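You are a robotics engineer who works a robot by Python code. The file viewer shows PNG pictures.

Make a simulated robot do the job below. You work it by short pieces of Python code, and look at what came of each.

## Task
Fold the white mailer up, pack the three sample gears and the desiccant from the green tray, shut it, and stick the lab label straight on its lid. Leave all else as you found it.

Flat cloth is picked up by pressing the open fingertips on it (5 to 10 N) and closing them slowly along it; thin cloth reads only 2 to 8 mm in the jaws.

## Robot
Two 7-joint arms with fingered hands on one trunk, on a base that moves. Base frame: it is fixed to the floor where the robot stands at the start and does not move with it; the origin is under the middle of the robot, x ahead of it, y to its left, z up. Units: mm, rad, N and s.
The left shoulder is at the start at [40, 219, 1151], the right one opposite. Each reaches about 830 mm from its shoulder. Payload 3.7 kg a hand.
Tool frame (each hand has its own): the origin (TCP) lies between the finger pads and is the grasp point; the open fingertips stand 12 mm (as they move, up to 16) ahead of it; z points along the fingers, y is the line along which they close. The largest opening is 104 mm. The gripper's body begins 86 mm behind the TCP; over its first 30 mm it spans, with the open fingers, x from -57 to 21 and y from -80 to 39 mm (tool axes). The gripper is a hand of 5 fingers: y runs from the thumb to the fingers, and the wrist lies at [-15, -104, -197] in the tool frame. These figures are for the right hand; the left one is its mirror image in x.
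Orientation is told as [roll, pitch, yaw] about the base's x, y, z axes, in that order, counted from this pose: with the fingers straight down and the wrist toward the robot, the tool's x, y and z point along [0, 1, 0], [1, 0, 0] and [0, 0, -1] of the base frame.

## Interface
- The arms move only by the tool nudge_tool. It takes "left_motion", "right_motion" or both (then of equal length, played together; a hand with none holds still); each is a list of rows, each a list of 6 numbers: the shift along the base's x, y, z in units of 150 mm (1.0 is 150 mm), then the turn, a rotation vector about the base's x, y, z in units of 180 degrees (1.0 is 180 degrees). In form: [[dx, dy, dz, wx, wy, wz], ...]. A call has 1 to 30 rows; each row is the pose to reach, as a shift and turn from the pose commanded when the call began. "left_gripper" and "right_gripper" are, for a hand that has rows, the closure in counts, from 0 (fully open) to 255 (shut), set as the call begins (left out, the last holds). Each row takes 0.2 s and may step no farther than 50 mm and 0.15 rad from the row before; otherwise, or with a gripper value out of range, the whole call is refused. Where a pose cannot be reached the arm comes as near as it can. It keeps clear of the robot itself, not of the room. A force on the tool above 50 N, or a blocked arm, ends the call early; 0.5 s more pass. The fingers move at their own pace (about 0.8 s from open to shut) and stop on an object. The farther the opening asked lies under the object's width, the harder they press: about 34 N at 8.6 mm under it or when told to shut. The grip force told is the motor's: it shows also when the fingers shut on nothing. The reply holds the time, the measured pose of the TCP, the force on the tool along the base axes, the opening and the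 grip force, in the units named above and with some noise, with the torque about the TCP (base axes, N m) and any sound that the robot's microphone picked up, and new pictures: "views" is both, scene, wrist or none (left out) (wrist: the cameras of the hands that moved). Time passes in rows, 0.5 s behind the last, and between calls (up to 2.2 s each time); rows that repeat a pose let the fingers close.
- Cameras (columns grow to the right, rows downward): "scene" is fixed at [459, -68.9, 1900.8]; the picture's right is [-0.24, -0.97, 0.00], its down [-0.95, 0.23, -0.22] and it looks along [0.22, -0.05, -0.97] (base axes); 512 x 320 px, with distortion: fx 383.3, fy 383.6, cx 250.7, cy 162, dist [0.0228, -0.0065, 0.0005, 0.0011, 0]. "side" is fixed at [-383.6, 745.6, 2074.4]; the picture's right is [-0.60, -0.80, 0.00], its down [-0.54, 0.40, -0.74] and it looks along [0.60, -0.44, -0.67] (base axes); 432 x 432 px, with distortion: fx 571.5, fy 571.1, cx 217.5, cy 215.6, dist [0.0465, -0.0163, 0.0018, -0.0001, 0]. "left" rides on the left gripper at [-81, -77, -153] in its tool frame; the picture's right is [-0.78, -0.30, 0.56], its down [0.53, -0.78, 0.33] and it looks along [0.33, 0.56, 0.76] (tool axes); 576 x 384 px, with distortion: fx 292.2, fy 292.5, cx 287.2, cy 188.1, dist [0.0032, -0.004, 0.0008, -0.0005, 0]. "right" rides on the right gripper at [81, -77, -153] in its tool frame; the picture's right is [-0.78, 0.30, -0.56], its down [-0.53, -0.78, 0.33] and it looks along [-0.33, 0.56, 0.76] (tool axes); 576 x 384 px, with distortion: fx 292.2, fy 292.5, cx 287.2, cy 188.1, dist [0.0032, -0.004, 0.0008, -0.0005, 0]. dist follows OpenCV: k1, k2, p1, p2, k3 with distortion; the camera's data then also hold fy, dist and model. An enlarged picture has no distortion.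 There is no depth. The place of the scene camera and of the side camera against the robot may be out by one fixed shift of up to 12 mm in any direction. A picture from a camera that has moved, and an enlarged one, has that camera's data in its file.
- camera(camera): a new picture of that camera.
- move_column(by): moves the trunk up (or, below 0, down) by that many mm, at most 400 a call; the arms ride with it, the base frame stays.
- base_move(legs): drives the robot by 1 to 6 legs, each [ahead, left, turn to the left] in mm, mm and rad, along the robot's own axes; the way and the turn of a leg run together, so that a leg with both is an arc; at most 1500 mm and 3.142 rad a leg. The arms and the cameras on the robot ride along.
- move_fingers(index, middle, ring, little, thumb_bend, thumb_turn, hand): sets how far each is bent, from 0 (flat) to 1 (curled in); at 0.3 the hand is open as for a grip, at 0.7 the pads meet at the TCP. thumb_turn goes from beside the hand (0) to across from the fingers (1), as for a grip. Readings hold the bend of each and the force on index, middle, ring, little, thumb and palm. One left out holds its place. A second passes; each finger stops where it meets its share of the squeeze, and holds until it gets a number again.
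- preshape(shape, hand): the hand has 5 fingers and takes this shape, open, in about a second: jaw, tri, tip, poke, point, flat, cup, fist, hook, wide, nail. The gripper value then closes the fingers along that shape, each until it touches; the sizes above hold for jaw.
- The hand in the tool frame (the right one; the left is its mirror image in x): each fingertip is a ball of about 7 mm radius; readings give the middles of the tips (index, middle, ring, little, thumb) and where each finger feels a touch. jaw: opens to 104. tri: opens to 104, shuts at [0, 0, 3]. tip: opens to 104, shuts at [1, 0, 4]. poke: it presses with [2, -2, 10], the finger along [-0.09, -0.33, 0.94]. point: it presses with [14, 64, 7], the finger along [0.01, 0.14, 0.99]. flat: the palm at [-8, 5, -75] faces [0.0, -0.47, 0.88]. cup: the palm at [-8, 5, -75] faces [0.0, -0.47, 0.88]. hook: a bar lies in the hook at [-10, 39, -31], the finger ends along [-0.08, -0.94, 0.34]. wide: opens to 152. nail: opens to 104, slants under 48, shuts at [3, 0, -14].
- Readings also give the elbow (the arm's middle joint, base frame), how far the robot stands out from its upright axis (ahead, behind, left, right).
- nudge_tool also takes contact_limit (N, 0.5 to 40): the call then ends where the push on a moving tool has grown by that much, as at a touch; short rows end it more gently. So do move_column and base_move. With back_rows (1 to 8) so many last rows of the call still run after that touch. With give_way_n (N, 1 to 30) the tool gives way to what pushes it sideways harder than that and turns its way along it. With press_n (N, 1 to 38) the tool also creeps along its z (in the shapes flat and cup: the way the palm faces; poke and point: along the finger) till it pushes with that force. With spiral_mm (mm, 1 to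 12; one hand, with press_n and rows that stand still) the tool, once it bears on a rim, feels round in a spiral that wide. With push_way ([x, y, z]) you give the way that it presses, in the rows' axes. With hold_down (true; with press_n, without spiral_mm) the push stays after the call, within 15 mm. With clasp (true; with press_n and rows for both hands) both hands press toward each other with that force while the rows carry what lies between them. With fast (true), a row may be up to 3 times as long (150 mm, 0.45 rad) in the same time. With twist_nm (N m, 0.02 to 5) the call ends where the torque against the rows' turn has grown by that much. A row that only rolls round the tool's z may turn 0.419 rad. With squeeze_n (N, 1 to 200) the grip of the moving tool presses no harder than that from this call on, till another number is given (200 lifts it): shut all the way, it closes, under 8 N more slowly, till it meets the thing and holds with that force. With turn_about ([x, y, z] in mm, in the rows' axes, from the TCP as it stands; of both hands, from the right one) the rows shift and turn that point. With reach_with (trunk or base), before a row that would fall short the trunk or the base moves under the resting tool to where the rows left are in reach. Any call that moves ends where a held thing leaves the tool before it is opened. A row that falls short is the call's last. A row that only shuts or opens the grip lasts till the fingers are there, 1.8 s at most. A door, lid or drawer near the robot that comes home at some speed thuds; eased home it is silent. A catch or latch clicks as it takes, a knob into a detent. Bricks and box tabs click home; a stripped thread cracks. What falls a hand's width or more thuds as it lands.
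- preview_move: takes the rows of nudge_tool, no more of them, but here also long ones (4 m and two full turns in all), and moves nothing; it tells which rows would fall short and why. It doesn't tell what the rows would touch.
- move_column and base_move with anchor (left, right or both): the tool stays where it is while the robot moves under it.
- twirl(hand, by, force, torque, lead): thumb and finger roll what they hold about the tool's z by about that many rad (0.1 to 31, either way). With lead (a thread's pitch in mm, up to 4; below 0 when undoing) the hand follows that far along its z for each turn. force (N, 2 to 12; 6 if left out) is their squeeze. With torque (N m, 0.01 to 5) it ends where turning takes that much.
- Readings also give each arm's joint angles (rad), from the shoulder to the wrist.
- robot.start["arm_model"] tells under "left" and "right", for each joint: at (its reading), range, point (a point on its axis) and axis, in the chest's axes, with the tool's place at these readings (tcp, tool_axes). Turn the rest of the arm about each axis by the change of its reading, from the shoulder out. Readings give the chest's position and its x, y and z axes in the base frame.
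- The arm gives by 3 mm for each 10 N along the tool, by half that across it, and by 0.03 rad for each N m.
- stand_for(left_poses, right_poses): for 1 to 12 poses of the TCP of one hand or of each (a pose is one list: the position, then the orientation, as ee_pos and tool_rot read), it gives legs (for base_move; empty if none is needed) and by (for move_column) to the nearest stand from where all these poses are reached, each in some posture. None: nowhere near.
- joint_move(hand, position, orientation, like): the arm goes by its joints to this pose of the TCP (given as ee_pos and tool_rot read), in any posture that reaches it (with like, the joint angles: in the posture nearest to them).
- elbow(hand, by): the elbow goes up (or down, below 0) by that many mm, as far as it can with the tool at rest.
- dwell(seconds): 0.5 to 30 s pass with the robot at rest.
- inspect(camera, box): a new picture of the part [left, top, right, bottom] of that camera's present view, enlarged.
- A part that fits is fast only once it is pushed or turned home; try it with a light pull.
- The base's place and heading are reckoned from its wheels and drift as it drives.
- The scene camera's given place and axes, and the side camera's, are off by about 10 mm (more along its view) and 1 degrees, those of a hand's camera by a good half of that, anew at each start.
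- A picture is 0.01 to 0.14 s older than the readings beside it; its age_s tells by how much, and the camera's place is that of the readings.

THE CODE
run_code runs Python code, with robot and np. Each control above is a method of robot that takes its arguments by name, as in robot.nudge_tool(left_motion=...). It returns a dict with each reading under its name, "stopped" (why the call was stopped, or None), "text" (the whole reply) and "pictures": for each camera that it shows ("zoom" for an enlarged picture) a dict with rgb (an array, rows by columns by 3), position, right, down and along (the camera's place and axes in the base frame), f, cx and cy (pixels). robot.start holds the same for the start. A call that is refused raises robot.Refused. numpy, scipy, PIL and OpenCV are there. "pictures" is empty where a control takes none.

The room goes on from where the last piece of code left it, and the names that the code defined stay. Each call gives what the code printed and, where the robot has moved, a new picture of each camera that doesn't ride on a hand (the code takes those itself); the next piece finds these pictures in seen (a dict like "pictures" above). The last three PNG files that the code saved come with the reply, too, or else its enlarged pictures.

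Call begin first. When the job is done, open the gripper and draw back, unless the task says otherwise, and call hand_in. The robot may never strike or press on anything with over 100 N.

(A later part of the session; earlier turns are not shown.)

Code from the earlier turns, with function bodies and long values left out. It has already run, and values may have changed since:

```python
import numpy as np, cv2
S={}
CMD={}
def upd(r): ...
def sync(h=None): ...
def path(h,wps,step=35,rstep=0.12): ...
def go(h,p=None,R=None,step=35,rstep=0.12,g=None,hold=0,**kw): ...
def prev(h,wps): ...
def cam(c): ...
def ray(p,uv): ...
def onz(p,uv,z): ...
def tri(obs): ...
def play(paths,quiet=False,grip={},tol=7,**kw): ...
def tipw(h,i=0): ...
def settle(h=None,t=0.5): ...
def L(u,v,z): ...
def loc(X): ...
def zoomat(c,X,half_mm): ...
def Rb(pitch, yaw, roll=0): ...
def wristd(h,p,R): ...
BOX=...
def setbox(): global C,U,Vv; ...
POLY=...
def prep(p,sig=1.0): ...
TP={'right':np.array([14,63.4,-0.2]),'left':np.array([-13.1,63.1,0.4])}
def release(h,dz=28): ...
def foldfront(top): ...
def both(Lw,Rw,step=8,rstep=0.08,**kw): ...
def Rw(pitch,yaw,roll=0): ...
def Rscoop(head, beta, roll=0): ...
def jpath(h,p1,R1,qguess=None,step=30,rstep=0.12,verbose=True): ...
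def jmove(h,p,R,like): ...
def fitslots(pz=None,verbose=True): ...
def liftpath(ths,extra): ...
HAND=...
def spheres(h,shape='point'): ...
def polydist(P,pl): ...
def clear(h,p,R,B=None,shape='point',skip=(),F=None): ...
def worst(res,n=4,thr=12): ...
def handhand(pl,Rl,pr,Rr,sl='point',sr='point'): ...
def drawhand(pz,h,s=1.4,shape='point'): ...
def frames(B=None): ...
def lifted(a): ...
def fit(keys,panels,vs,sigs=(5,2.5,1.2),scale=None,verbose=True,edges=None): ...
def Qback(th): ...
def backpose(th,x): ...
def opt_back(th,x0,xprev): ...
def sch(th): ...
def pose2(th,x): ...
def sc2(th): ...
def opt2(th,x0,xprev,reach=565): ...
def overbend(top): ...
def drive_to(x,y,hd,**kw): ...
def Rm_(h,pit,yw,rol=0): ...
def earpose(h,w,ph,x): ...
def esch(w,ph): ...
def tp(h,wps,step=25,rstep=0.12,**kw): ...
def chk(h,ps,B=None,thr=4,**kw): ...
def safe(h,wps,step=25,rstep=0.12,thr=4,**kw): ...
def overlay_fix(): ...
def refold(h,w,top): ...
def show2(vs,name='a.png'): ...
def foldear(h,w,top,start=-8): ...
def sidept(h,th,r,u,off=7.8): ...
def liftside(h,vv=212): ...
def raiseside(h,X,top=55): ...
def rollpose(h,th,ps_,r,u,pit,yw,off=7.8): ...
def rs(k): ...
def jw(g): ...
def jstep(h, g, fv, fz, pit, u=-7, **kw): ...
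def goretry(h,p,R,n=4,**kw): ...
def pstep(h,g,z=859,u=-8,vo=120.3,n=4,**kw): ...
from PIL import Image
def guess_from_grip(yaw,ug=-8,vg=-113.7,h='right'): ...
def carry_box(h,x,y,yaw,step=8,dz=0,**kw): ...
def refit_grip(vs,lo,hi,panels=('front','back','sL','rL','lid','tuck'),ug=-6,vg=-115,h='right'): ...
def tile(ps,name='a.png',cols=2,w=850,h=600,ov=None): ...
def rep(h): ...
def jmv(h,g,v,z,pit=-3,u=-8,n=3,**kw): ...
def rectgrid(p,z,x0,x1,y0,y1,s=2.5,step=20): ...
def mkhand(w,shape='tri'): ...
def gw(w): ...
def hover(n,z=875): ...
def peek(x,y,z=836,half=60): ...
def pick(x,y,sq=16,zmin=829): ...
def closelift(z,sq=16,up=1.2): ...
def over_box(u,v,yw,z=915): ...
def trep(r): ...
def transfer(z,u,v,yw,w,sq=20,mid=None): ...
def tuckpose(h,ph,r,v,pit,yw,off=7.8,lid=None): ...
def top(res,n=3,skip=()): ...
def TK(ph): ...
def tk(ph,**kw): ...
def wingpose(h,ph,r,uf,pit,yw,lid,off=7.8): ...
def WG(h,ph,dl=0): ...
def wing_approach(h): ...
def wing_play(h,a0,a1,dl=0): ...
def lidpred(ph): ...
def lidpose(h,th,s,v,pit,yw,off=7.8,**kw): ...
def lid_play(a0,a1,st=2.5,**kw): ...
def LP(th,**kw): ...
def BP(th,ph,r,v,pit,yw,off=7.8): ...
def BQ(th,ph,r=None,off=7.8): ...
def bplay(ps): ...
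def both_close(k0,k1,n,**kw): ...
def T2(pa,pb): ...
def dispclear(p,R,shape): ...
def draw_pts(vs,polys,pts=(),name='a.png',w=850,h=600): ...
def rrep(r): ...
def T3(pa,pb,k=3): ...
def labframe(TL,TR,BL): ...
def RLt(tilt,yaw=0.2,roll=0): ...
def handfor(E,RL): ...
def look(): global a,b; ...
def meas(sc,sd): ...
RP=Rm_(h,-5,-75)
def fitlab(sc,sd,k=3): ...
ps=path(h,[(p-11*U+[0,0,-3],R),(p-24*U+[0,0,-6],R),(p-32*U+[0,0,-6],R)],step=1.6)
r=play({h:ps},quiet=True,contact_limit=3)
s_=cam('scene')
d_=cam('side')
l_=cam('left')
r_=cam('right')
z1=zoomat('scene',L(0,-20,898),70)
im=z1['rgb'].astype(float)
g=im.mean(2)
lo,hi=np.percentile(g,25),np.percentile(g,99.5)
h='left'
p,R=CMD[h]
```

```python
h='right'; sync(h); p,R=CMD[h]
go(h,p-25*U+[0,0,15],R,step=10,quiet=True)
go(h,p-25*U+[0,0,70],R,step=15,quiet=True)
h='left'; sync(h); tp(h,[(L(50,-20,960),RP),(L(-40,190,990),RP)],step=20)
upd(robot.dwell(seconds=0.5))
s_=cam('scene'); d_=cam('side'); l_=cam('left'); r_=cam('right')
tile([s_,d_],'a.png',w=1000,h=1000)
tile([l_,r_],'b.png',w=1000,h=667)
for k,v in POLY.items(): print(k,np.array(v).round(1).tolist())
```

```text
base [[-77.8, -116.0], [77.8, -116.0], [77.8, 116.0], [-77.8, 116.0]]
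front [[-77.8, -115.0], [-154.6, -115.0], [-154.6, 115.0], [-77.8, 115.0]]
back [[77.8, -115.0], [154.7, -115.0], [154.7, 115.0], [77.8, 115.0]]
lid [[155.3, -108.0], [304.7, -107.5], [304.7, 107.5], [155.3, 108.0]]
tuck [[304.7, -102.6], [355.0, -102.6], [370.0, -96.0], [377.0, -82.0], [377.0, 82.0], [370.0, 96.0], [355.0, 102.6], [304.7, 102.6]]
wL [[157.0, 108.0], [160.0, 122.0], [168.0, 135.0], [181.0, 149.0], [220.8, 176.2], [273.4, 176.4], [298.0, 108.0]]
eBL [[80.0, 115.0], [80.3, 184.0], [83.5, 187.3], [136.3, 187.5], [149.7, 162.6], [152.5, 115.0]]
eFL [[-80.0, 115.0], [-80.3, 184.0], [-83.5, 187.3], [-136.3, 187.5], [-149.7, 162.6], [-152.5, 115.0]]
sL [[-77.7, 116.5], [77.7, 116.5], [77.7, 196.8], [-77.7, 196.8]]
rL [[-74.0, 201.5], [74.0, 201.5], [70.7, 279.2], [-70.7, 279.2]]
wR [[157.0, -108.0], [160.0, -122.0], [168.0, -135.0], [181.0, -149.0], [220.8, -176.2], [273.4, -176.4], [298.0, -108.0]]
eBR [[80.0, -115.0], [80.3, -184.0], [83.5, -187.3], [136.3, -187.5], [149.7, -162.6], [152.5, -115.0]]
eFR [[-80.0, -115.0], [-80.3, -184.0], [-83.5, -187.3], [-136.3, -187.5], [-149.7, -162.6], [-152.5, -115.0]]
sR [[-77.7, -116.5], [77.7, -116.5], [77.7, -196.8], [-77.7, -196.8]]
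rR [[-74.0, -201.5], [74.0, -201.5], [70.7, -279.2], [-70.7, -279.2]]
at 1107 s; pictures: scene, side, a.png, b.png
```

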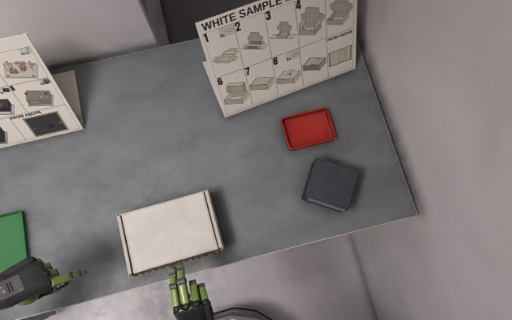

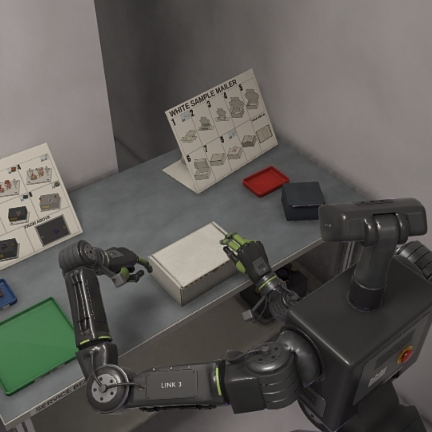

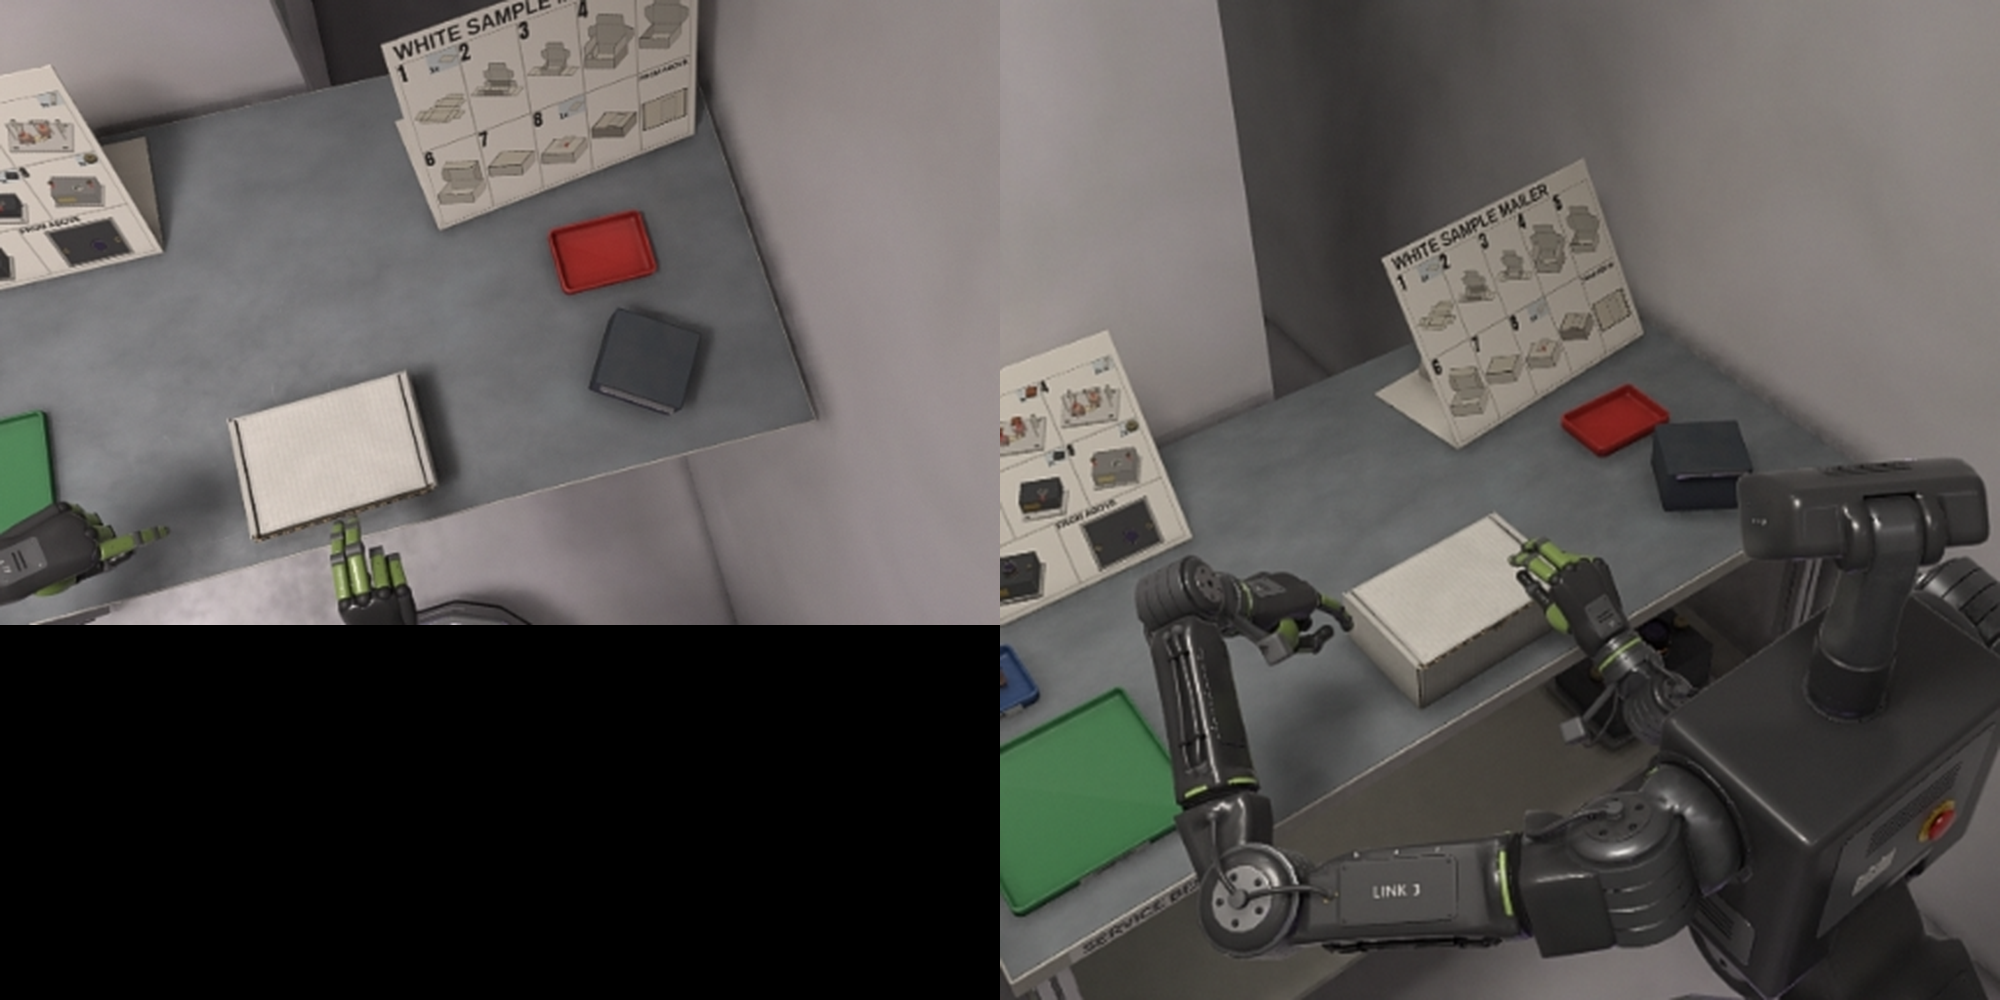

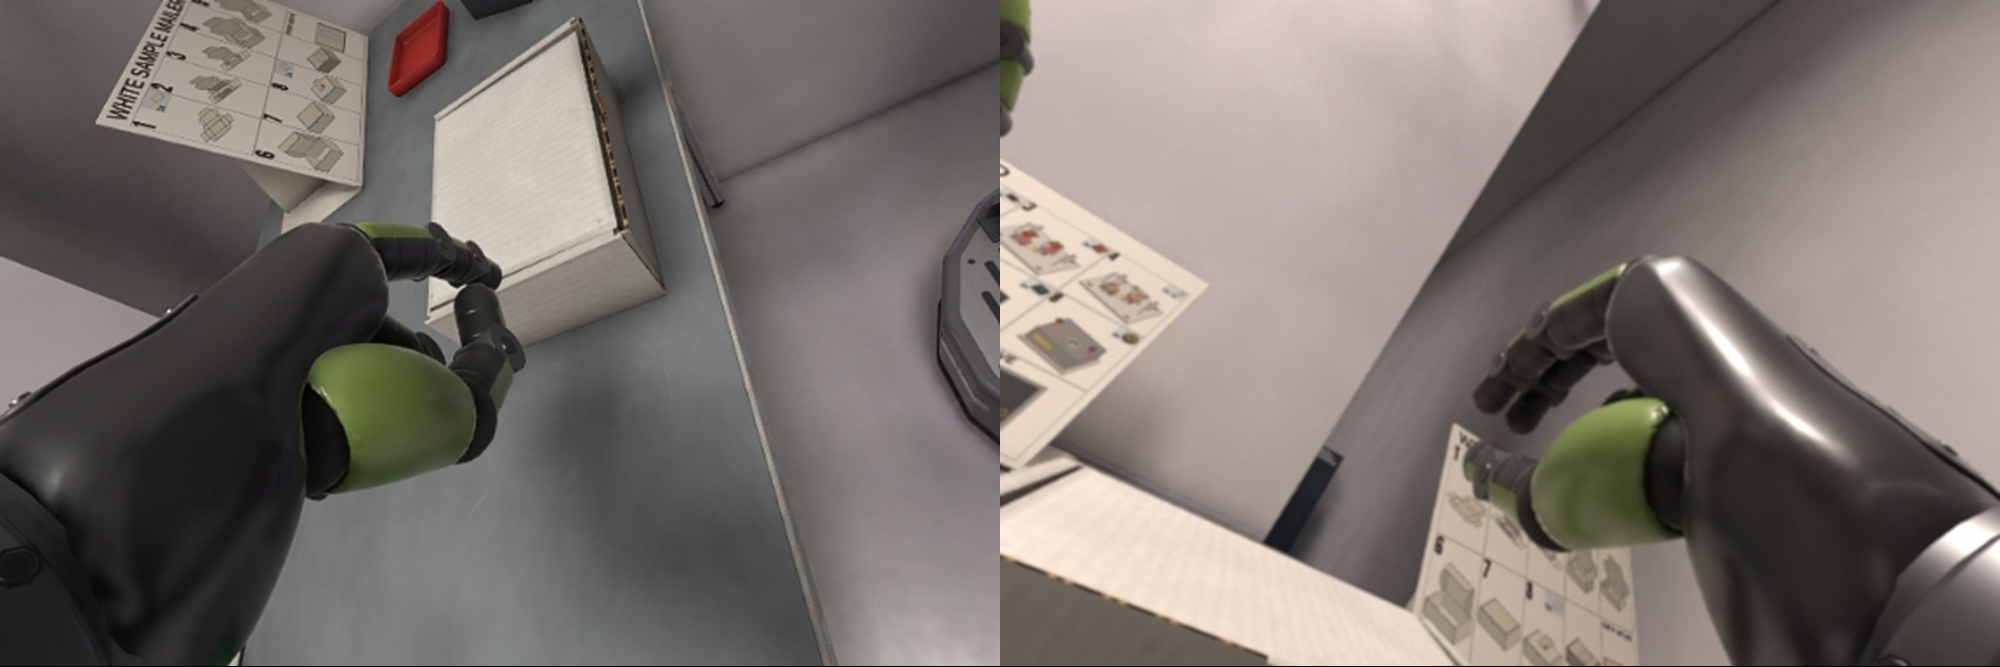

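```python
a=zoomat('scene',L(-75,0,895),45); b=zoomat('side',L(-75,0,890),45); c=zoomat('left',L(-75,0,890),40)
Image.fromarray(a['rgb']).resize((1536,960),Image.LANCZOS).save('a.png')
Image.fromarray(b['rgb']).resize((1296,1296),Image.LANCZOS).save('b.png')
Image.fromarray(c['rgb']).resize((1728,1152),Image.LANCZOS).save('c.png')
```

```text
at 1107 s; pictures: a.png, b.png, c.png
```

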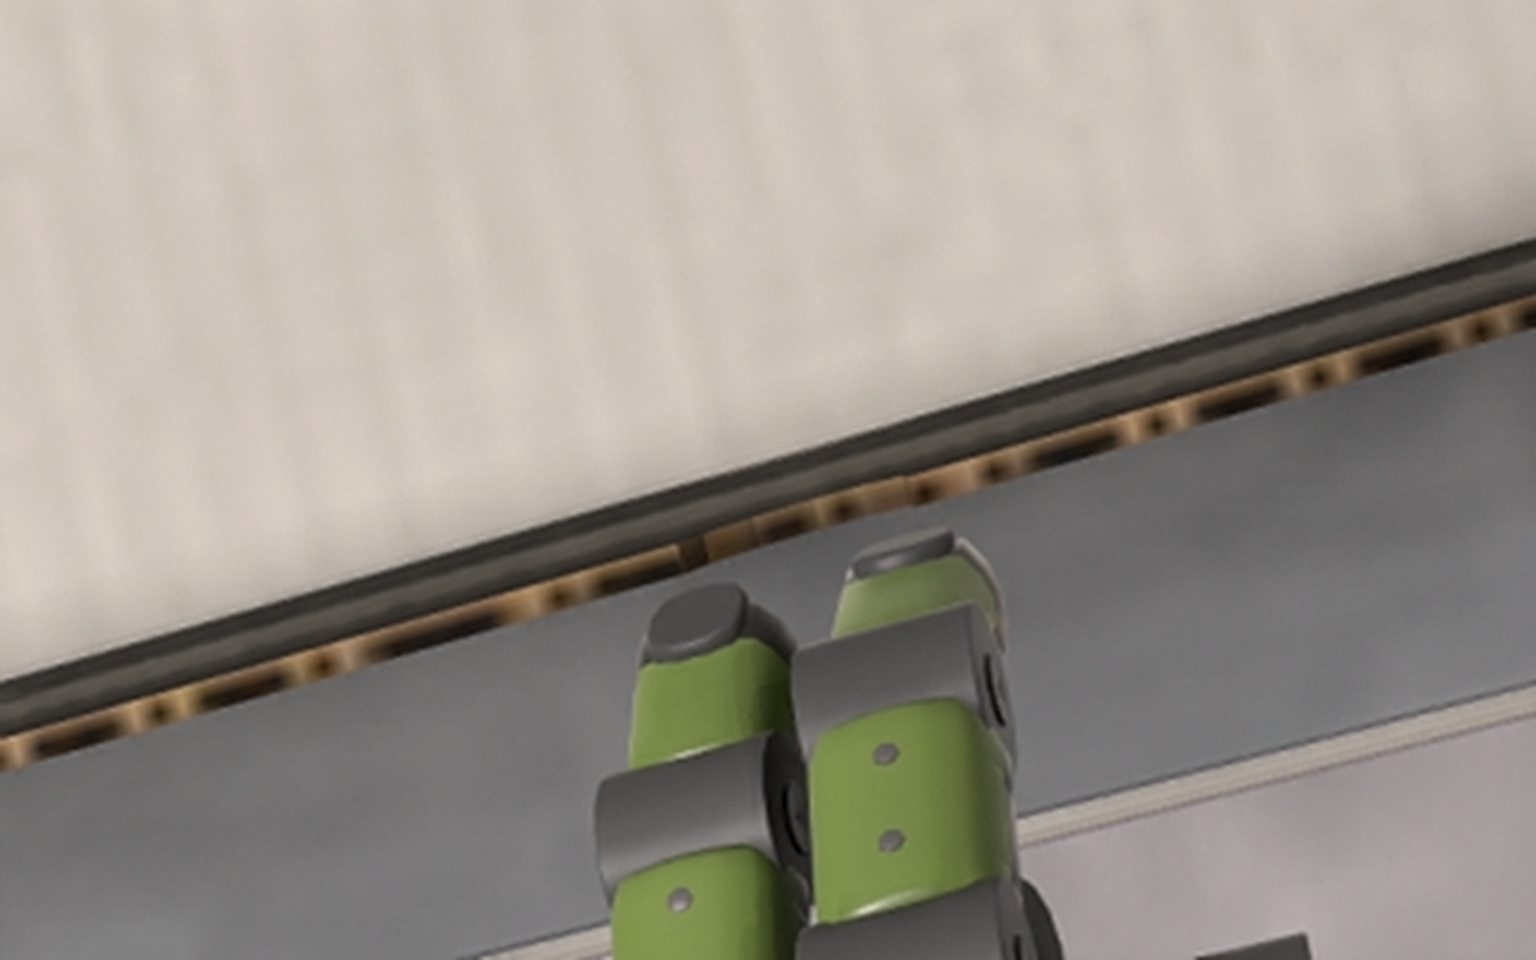

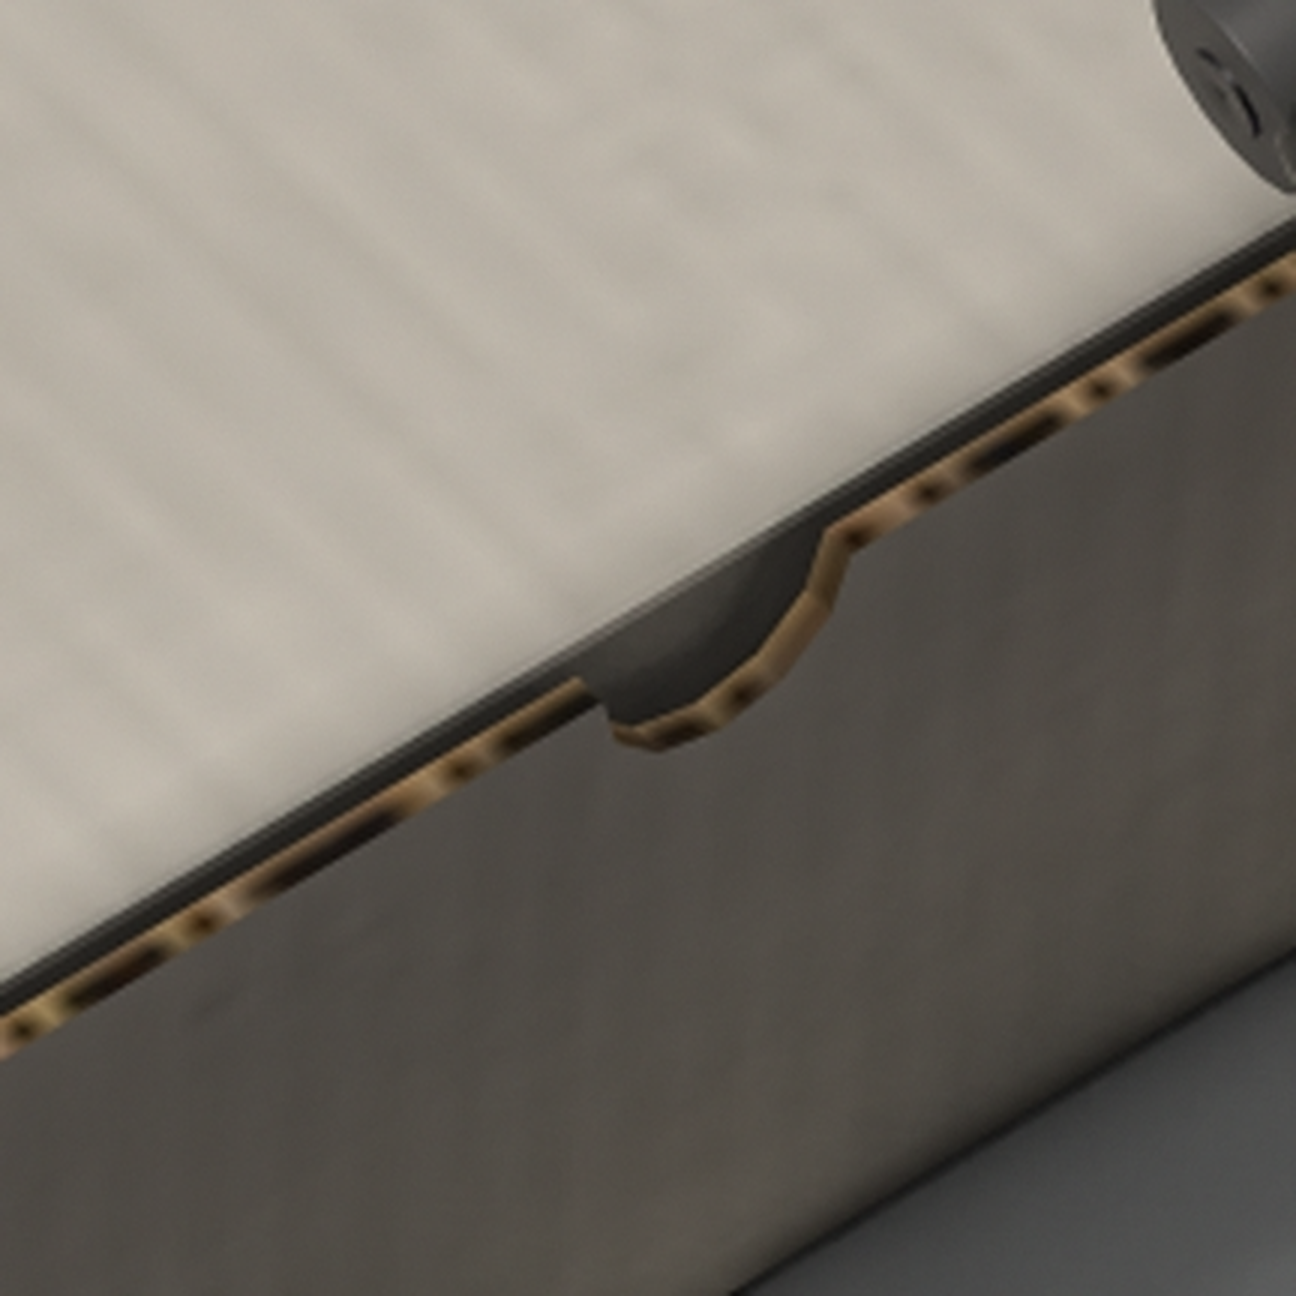

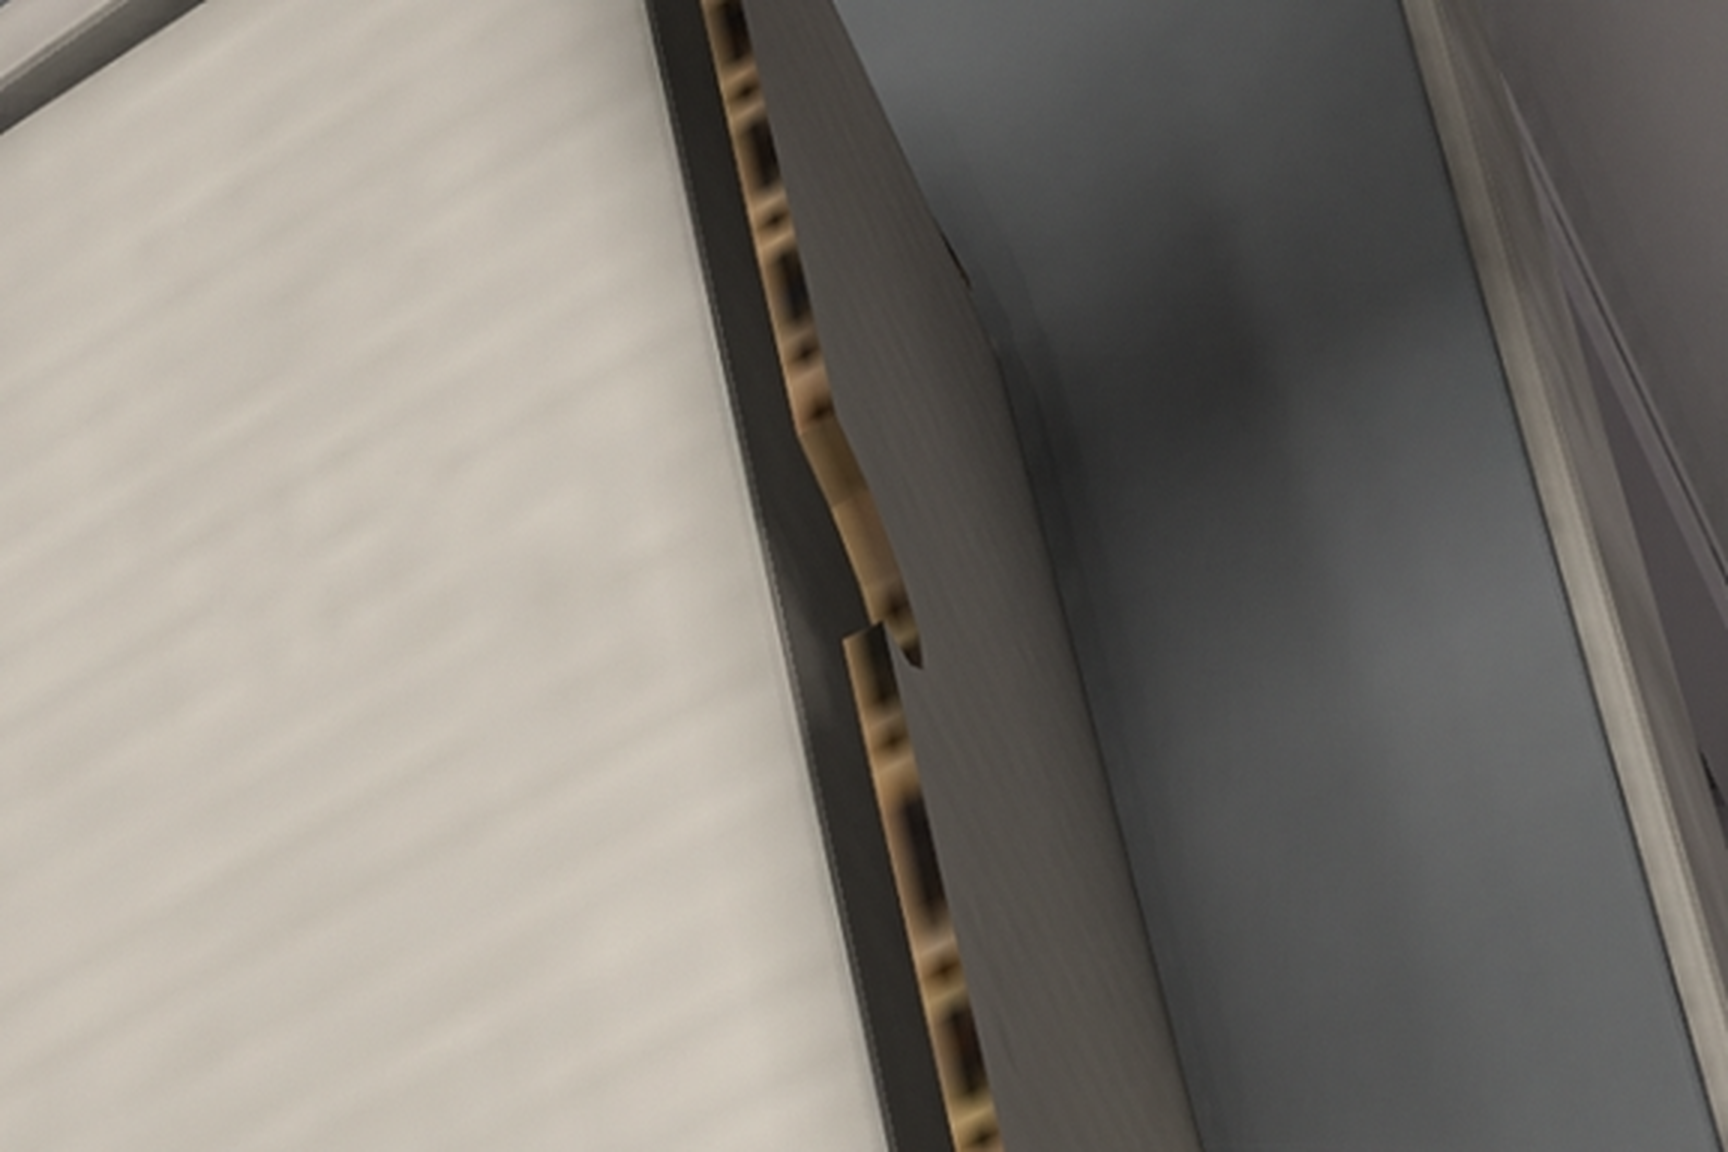

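```python
for n,pa,pb in [('L in',(678,544),(579,677)),('L out',(687,571),(599,696)),('R in',(906,476),(828,529)),('R out',(914,506),(851,550))]:
    X,e=T3(pa,pb); print(n,loc(X).round(1),round(e,2))
def onu(pic,uv,u,k=3):
    d=ray(pic,np.array([uv],float)/k-0.5+0.5/k)[0]; o=np.array(pic['position']); t=(u-(o-C)@U)/(d@U); return loc(o+t*d).round(1)
for uv in [(599,696),(616,741),(658,752),(717,730),(781,678),(832,612),(851,550)]: print(onu(b,uv,-79.3))
print('lid edge from above',loc(onz(a,np.array([[768,460]])/3-1/3,896)[0]))
for u in (-71.5,-72): print('lid edge side',onu(b,(690,578),u))
print('left cam', [loc(tri([(c,np.array([x])/3-1/3),(b,np.array([y])/3-1/3)])[0]).round(1) for x,y in [((843,639),(579,677)),((883,621),(599,696))]])
print(HAND.keys()); print(HAND['point'])
```

```text
L in [-77.4  10.  897.3] 0.01
L out [-79.8   9.8 897.3] 0.21
R in [-77.2 -12.  897.4] 0.17
R out [-80.  -12.  897.6] 0.03
[-79.3   9.7 896.8]
[-79.3   8.2 891.2]
[-79.3   4.5 887.6]
[-79.3  -0.7 886.3]
[-79.3  -6.4 887.7]
[-79.3 -10.9 891.4]
[-79.3 -12.6 896.6]
lid edge from above [-72.19   0.43 896.  ]
lid edge side [-71.5  -4.5 892.6]
lid edge side [-72.   -4.1 893.3]
left cam [array([-73. ,   6.5, 891.9]), array([-75.7,   6.9, 892.1])]
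dict_keys(['point', 'tmp'])
{'idx1': ((12, 28, -82), (12.5, 50, -38), 9), 'idx2': ((12.5, 50, -38), (13, 58, -13), 7.5), 'idx3': ((13, 58, -13), (14, 63.4, 0), 7), 'mid1': ((-8, 28, -84), (-9, 22, -32), 9), 'mid2': ((-9, 22, -32), (-9, -8, -38), 8.5), 'rng1': ((-26, 25, -84), (-25, 18, -36), 9), 'rng2': ((-25, 18, -36), (-25, -11, -43), 8.5), 'lit1': ((-46, 15, -86), (-41, 10, -46), 9), 'lit2': ((-41, 10, -46), (-38, -11, -50), 8.5), 'th1': ((2, -30, -95), (8, -25, -55), 16), 'th2': ((8, -25, -52), (14, 10, -30), 9.5), 'th3': ((14, 10, -30), (17, 30, -27), 8)}
at 1107 s; pictures: none, as the robot has not moved
```

```python
BOX['yaw']+=0.2; BOX['x'],BOX['y']=L(0,-0.8,0)[:2]; setbox(); print(BOX['x'],BOX['y'])
h='right'
upd(robot.preshape(shape='point',hand=h)); settle(h,1.0); print(S['right_fingertips'])
RN=Rb(-55,0)
for X in (L(-95,0,960),L(-82,0,915),L(-80,0,894)):
    p=X-RN@TP[h]; print(top(clear(h,p,RN),4), wristd(h,p,RN) if 1 else '')
prev(h,[(X-RN@TP[h],RN) for X in (L(-95,0,960),L(-82,0,915),L(-80,0,894),L(-70,0,940))]);
```

```text
560.6348955098923 110.20076142273452
[[13.6, 62.8, 0.3], [-9.3, -6.9, -57.3], [-25.2, -10.2, -63.6], [-36.4, -10.0, -67.0], [18.5, 31.2, -27.6]]
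[(57, 'idx3', 'front'), (60, 'idx3', 'lid'), (61, 'idx3', 'tuck'), (64, 'idx2', 'front')] 324.7490017950179
[(10, 'idx3', 'front'), (13, 'idx3', 'lid'), (14, 'idx3', 'tuck'), (19, 'idx2', 'front')] 361.28968222298215
[(-5, 'idx3', 'front'), (1, 'idx3', 'lid'), (1, 'idx3', 'tuck'), (8, 'idx2', 'front')] 377.06634121013866
every row is in reach
right fingertips at the last pose, as now bent (base frame): [[490.0, 105.0, 940.0], [405.0, 77.0, 915.0], [399.0, 62.0, 916.0], [396.0, 49.0, 919.0], [450.0, 107.0, 929.0]]
at 1109 s; pictures: scene, side
```

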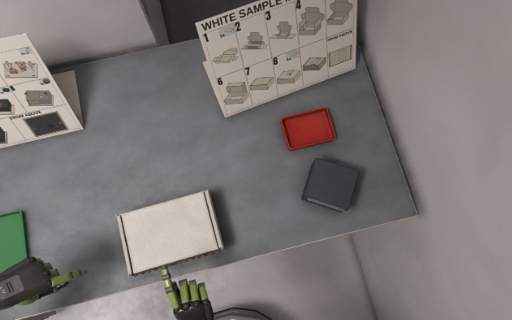

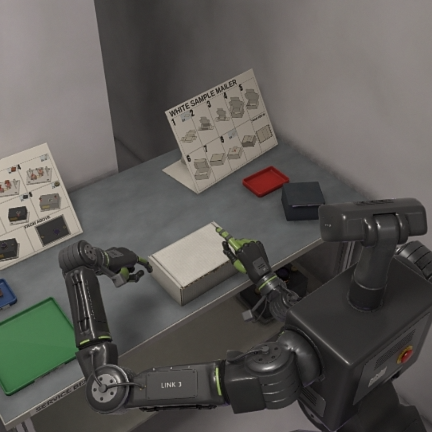

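```python
h='right'
tp(h,[(L(-95,0,960),RN),(L(-83,0,925),RN)],step=15); tp(h,[(L(-83,0,913),RN)],step=4); upd(robot.dwell(seconds=0.5)); print(loc(tipw(h)))
def lookn(X=None,half=45):
    global a,b,c
    X=L(-75,0,897) if X is None else X
    a=zoomat('scene',X,half); b=zoomat('side',X,half); c=zoomat('left',X,half)
    W=Image.new('RGB',(2000,1440))
    W.paste(Image.fromarray(a['rgb']).resize((1024,640),Image.LANCZOS),(0,0)); W.paste(Image.fromarray(b['rgb']).resize((864,864),Image.LANCZOS),(1100,0))
    W.paste(Image.fromarray(c['rgb']).resize((1080,720),Image.LANCZOS),(0,700)); W.save('a.png')
def TT(pa,pb):
    X,e=T3(pa,(pb[0]-1100,pb[1]),k=2); return loc(X).round(1),round(e,2)
lookn()
```

```text
[-83.64  -1.99 913.52]
at 1113 s; pictures: scene, side, a.png
```

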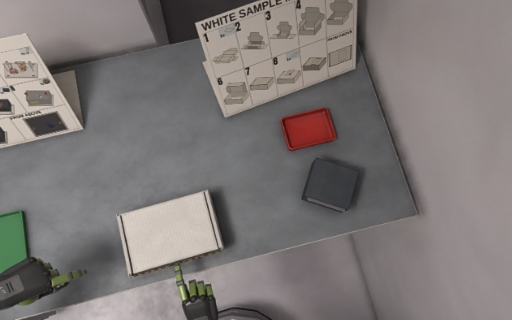

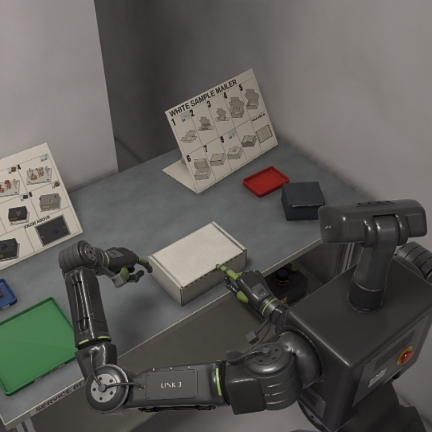

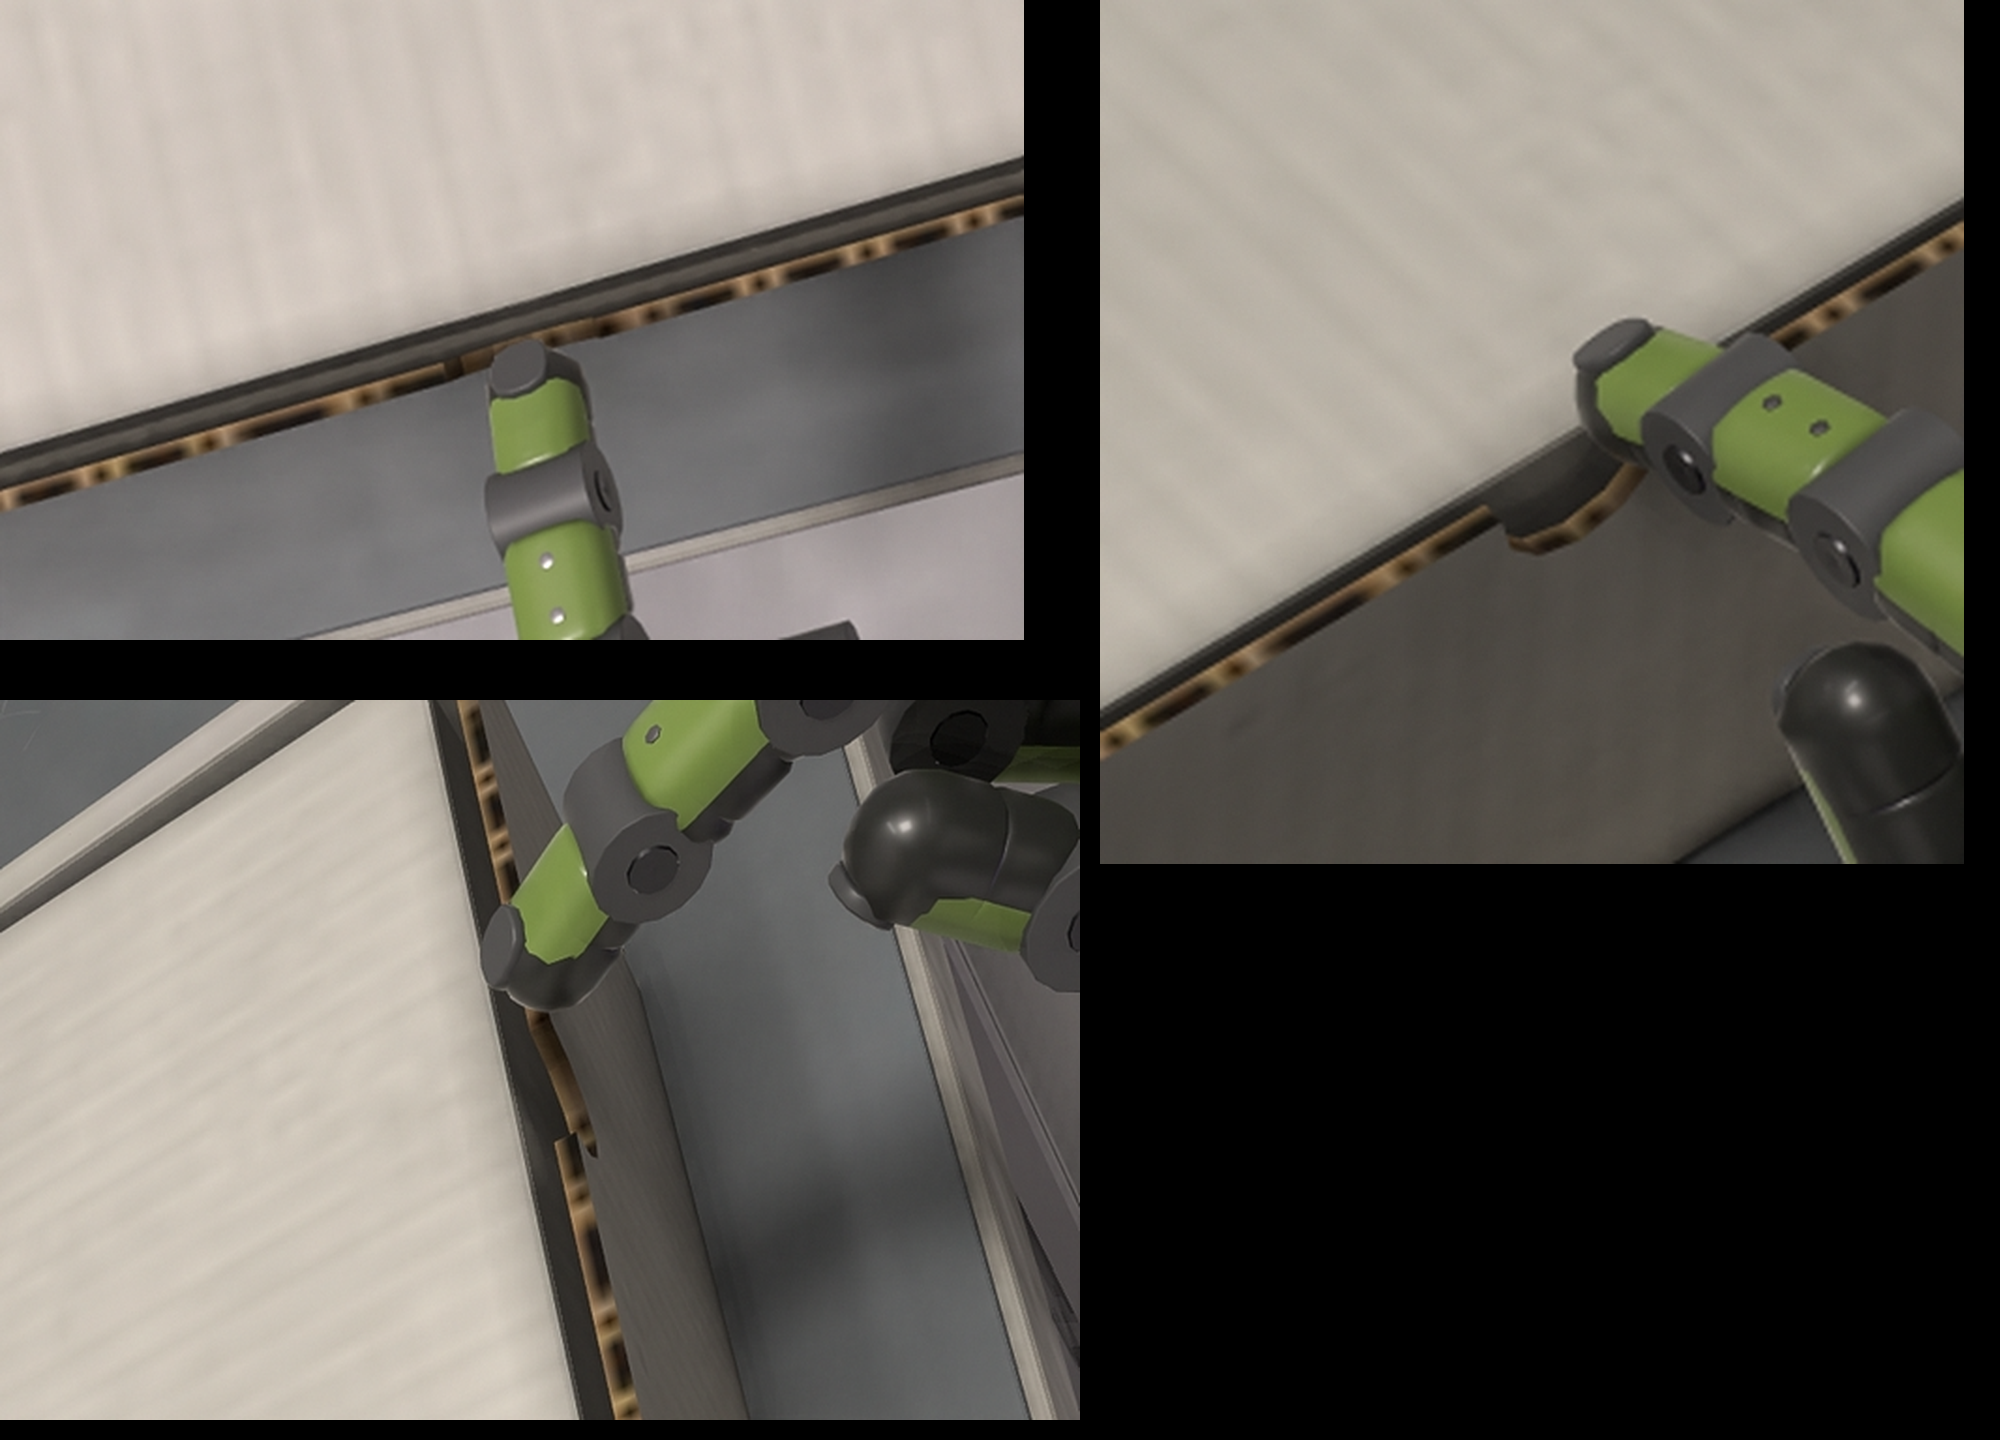

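```python
X,e=TT((540,392),(1636,402)); print(X,e,loc(tipw('right')))
OFR=loc(tipw('right'))-X; print('reading minus camera',OFR)
h='right'
tp(h,[(L(-81+OFR[0],OFR[1]+0.5,911),RN)],step=2); upd(robot.dwell(seconds=0.5)); print(loc(tipw(h))-OFR)
r=tp(h,[(L(-81+OFR[0],OFR[1]+0.5,890),RN)],step=1,contact_limit=1.5); print(r['stopped'],loc(tipw(h))-OFR,S['right_ft_force'],S['right_finger forces'],r.get('right_touch'))
lookn()
```

```text
[-85.   -3.1 909.6] 0.3 [-83.64  -1.99 913.52]
reading minus camera [1.36 1.11 3.92]
[-81.52  -1.46 906.9 ]
stopped in row 21 (right hand): the force on the tool changed by as much as was asked; the commanded pose now lies on the row's line, as far along as the tool got [-82.82  -0.44 887.72] [-0.6, -0.3, 1.6] [1.9, 0.0, 0.0, 0.0, 0.0, 0.0] [[12.6, 60.9, 5.2], None, None, None, None]
at 1119 s; pictures: scene, side, a.png
```

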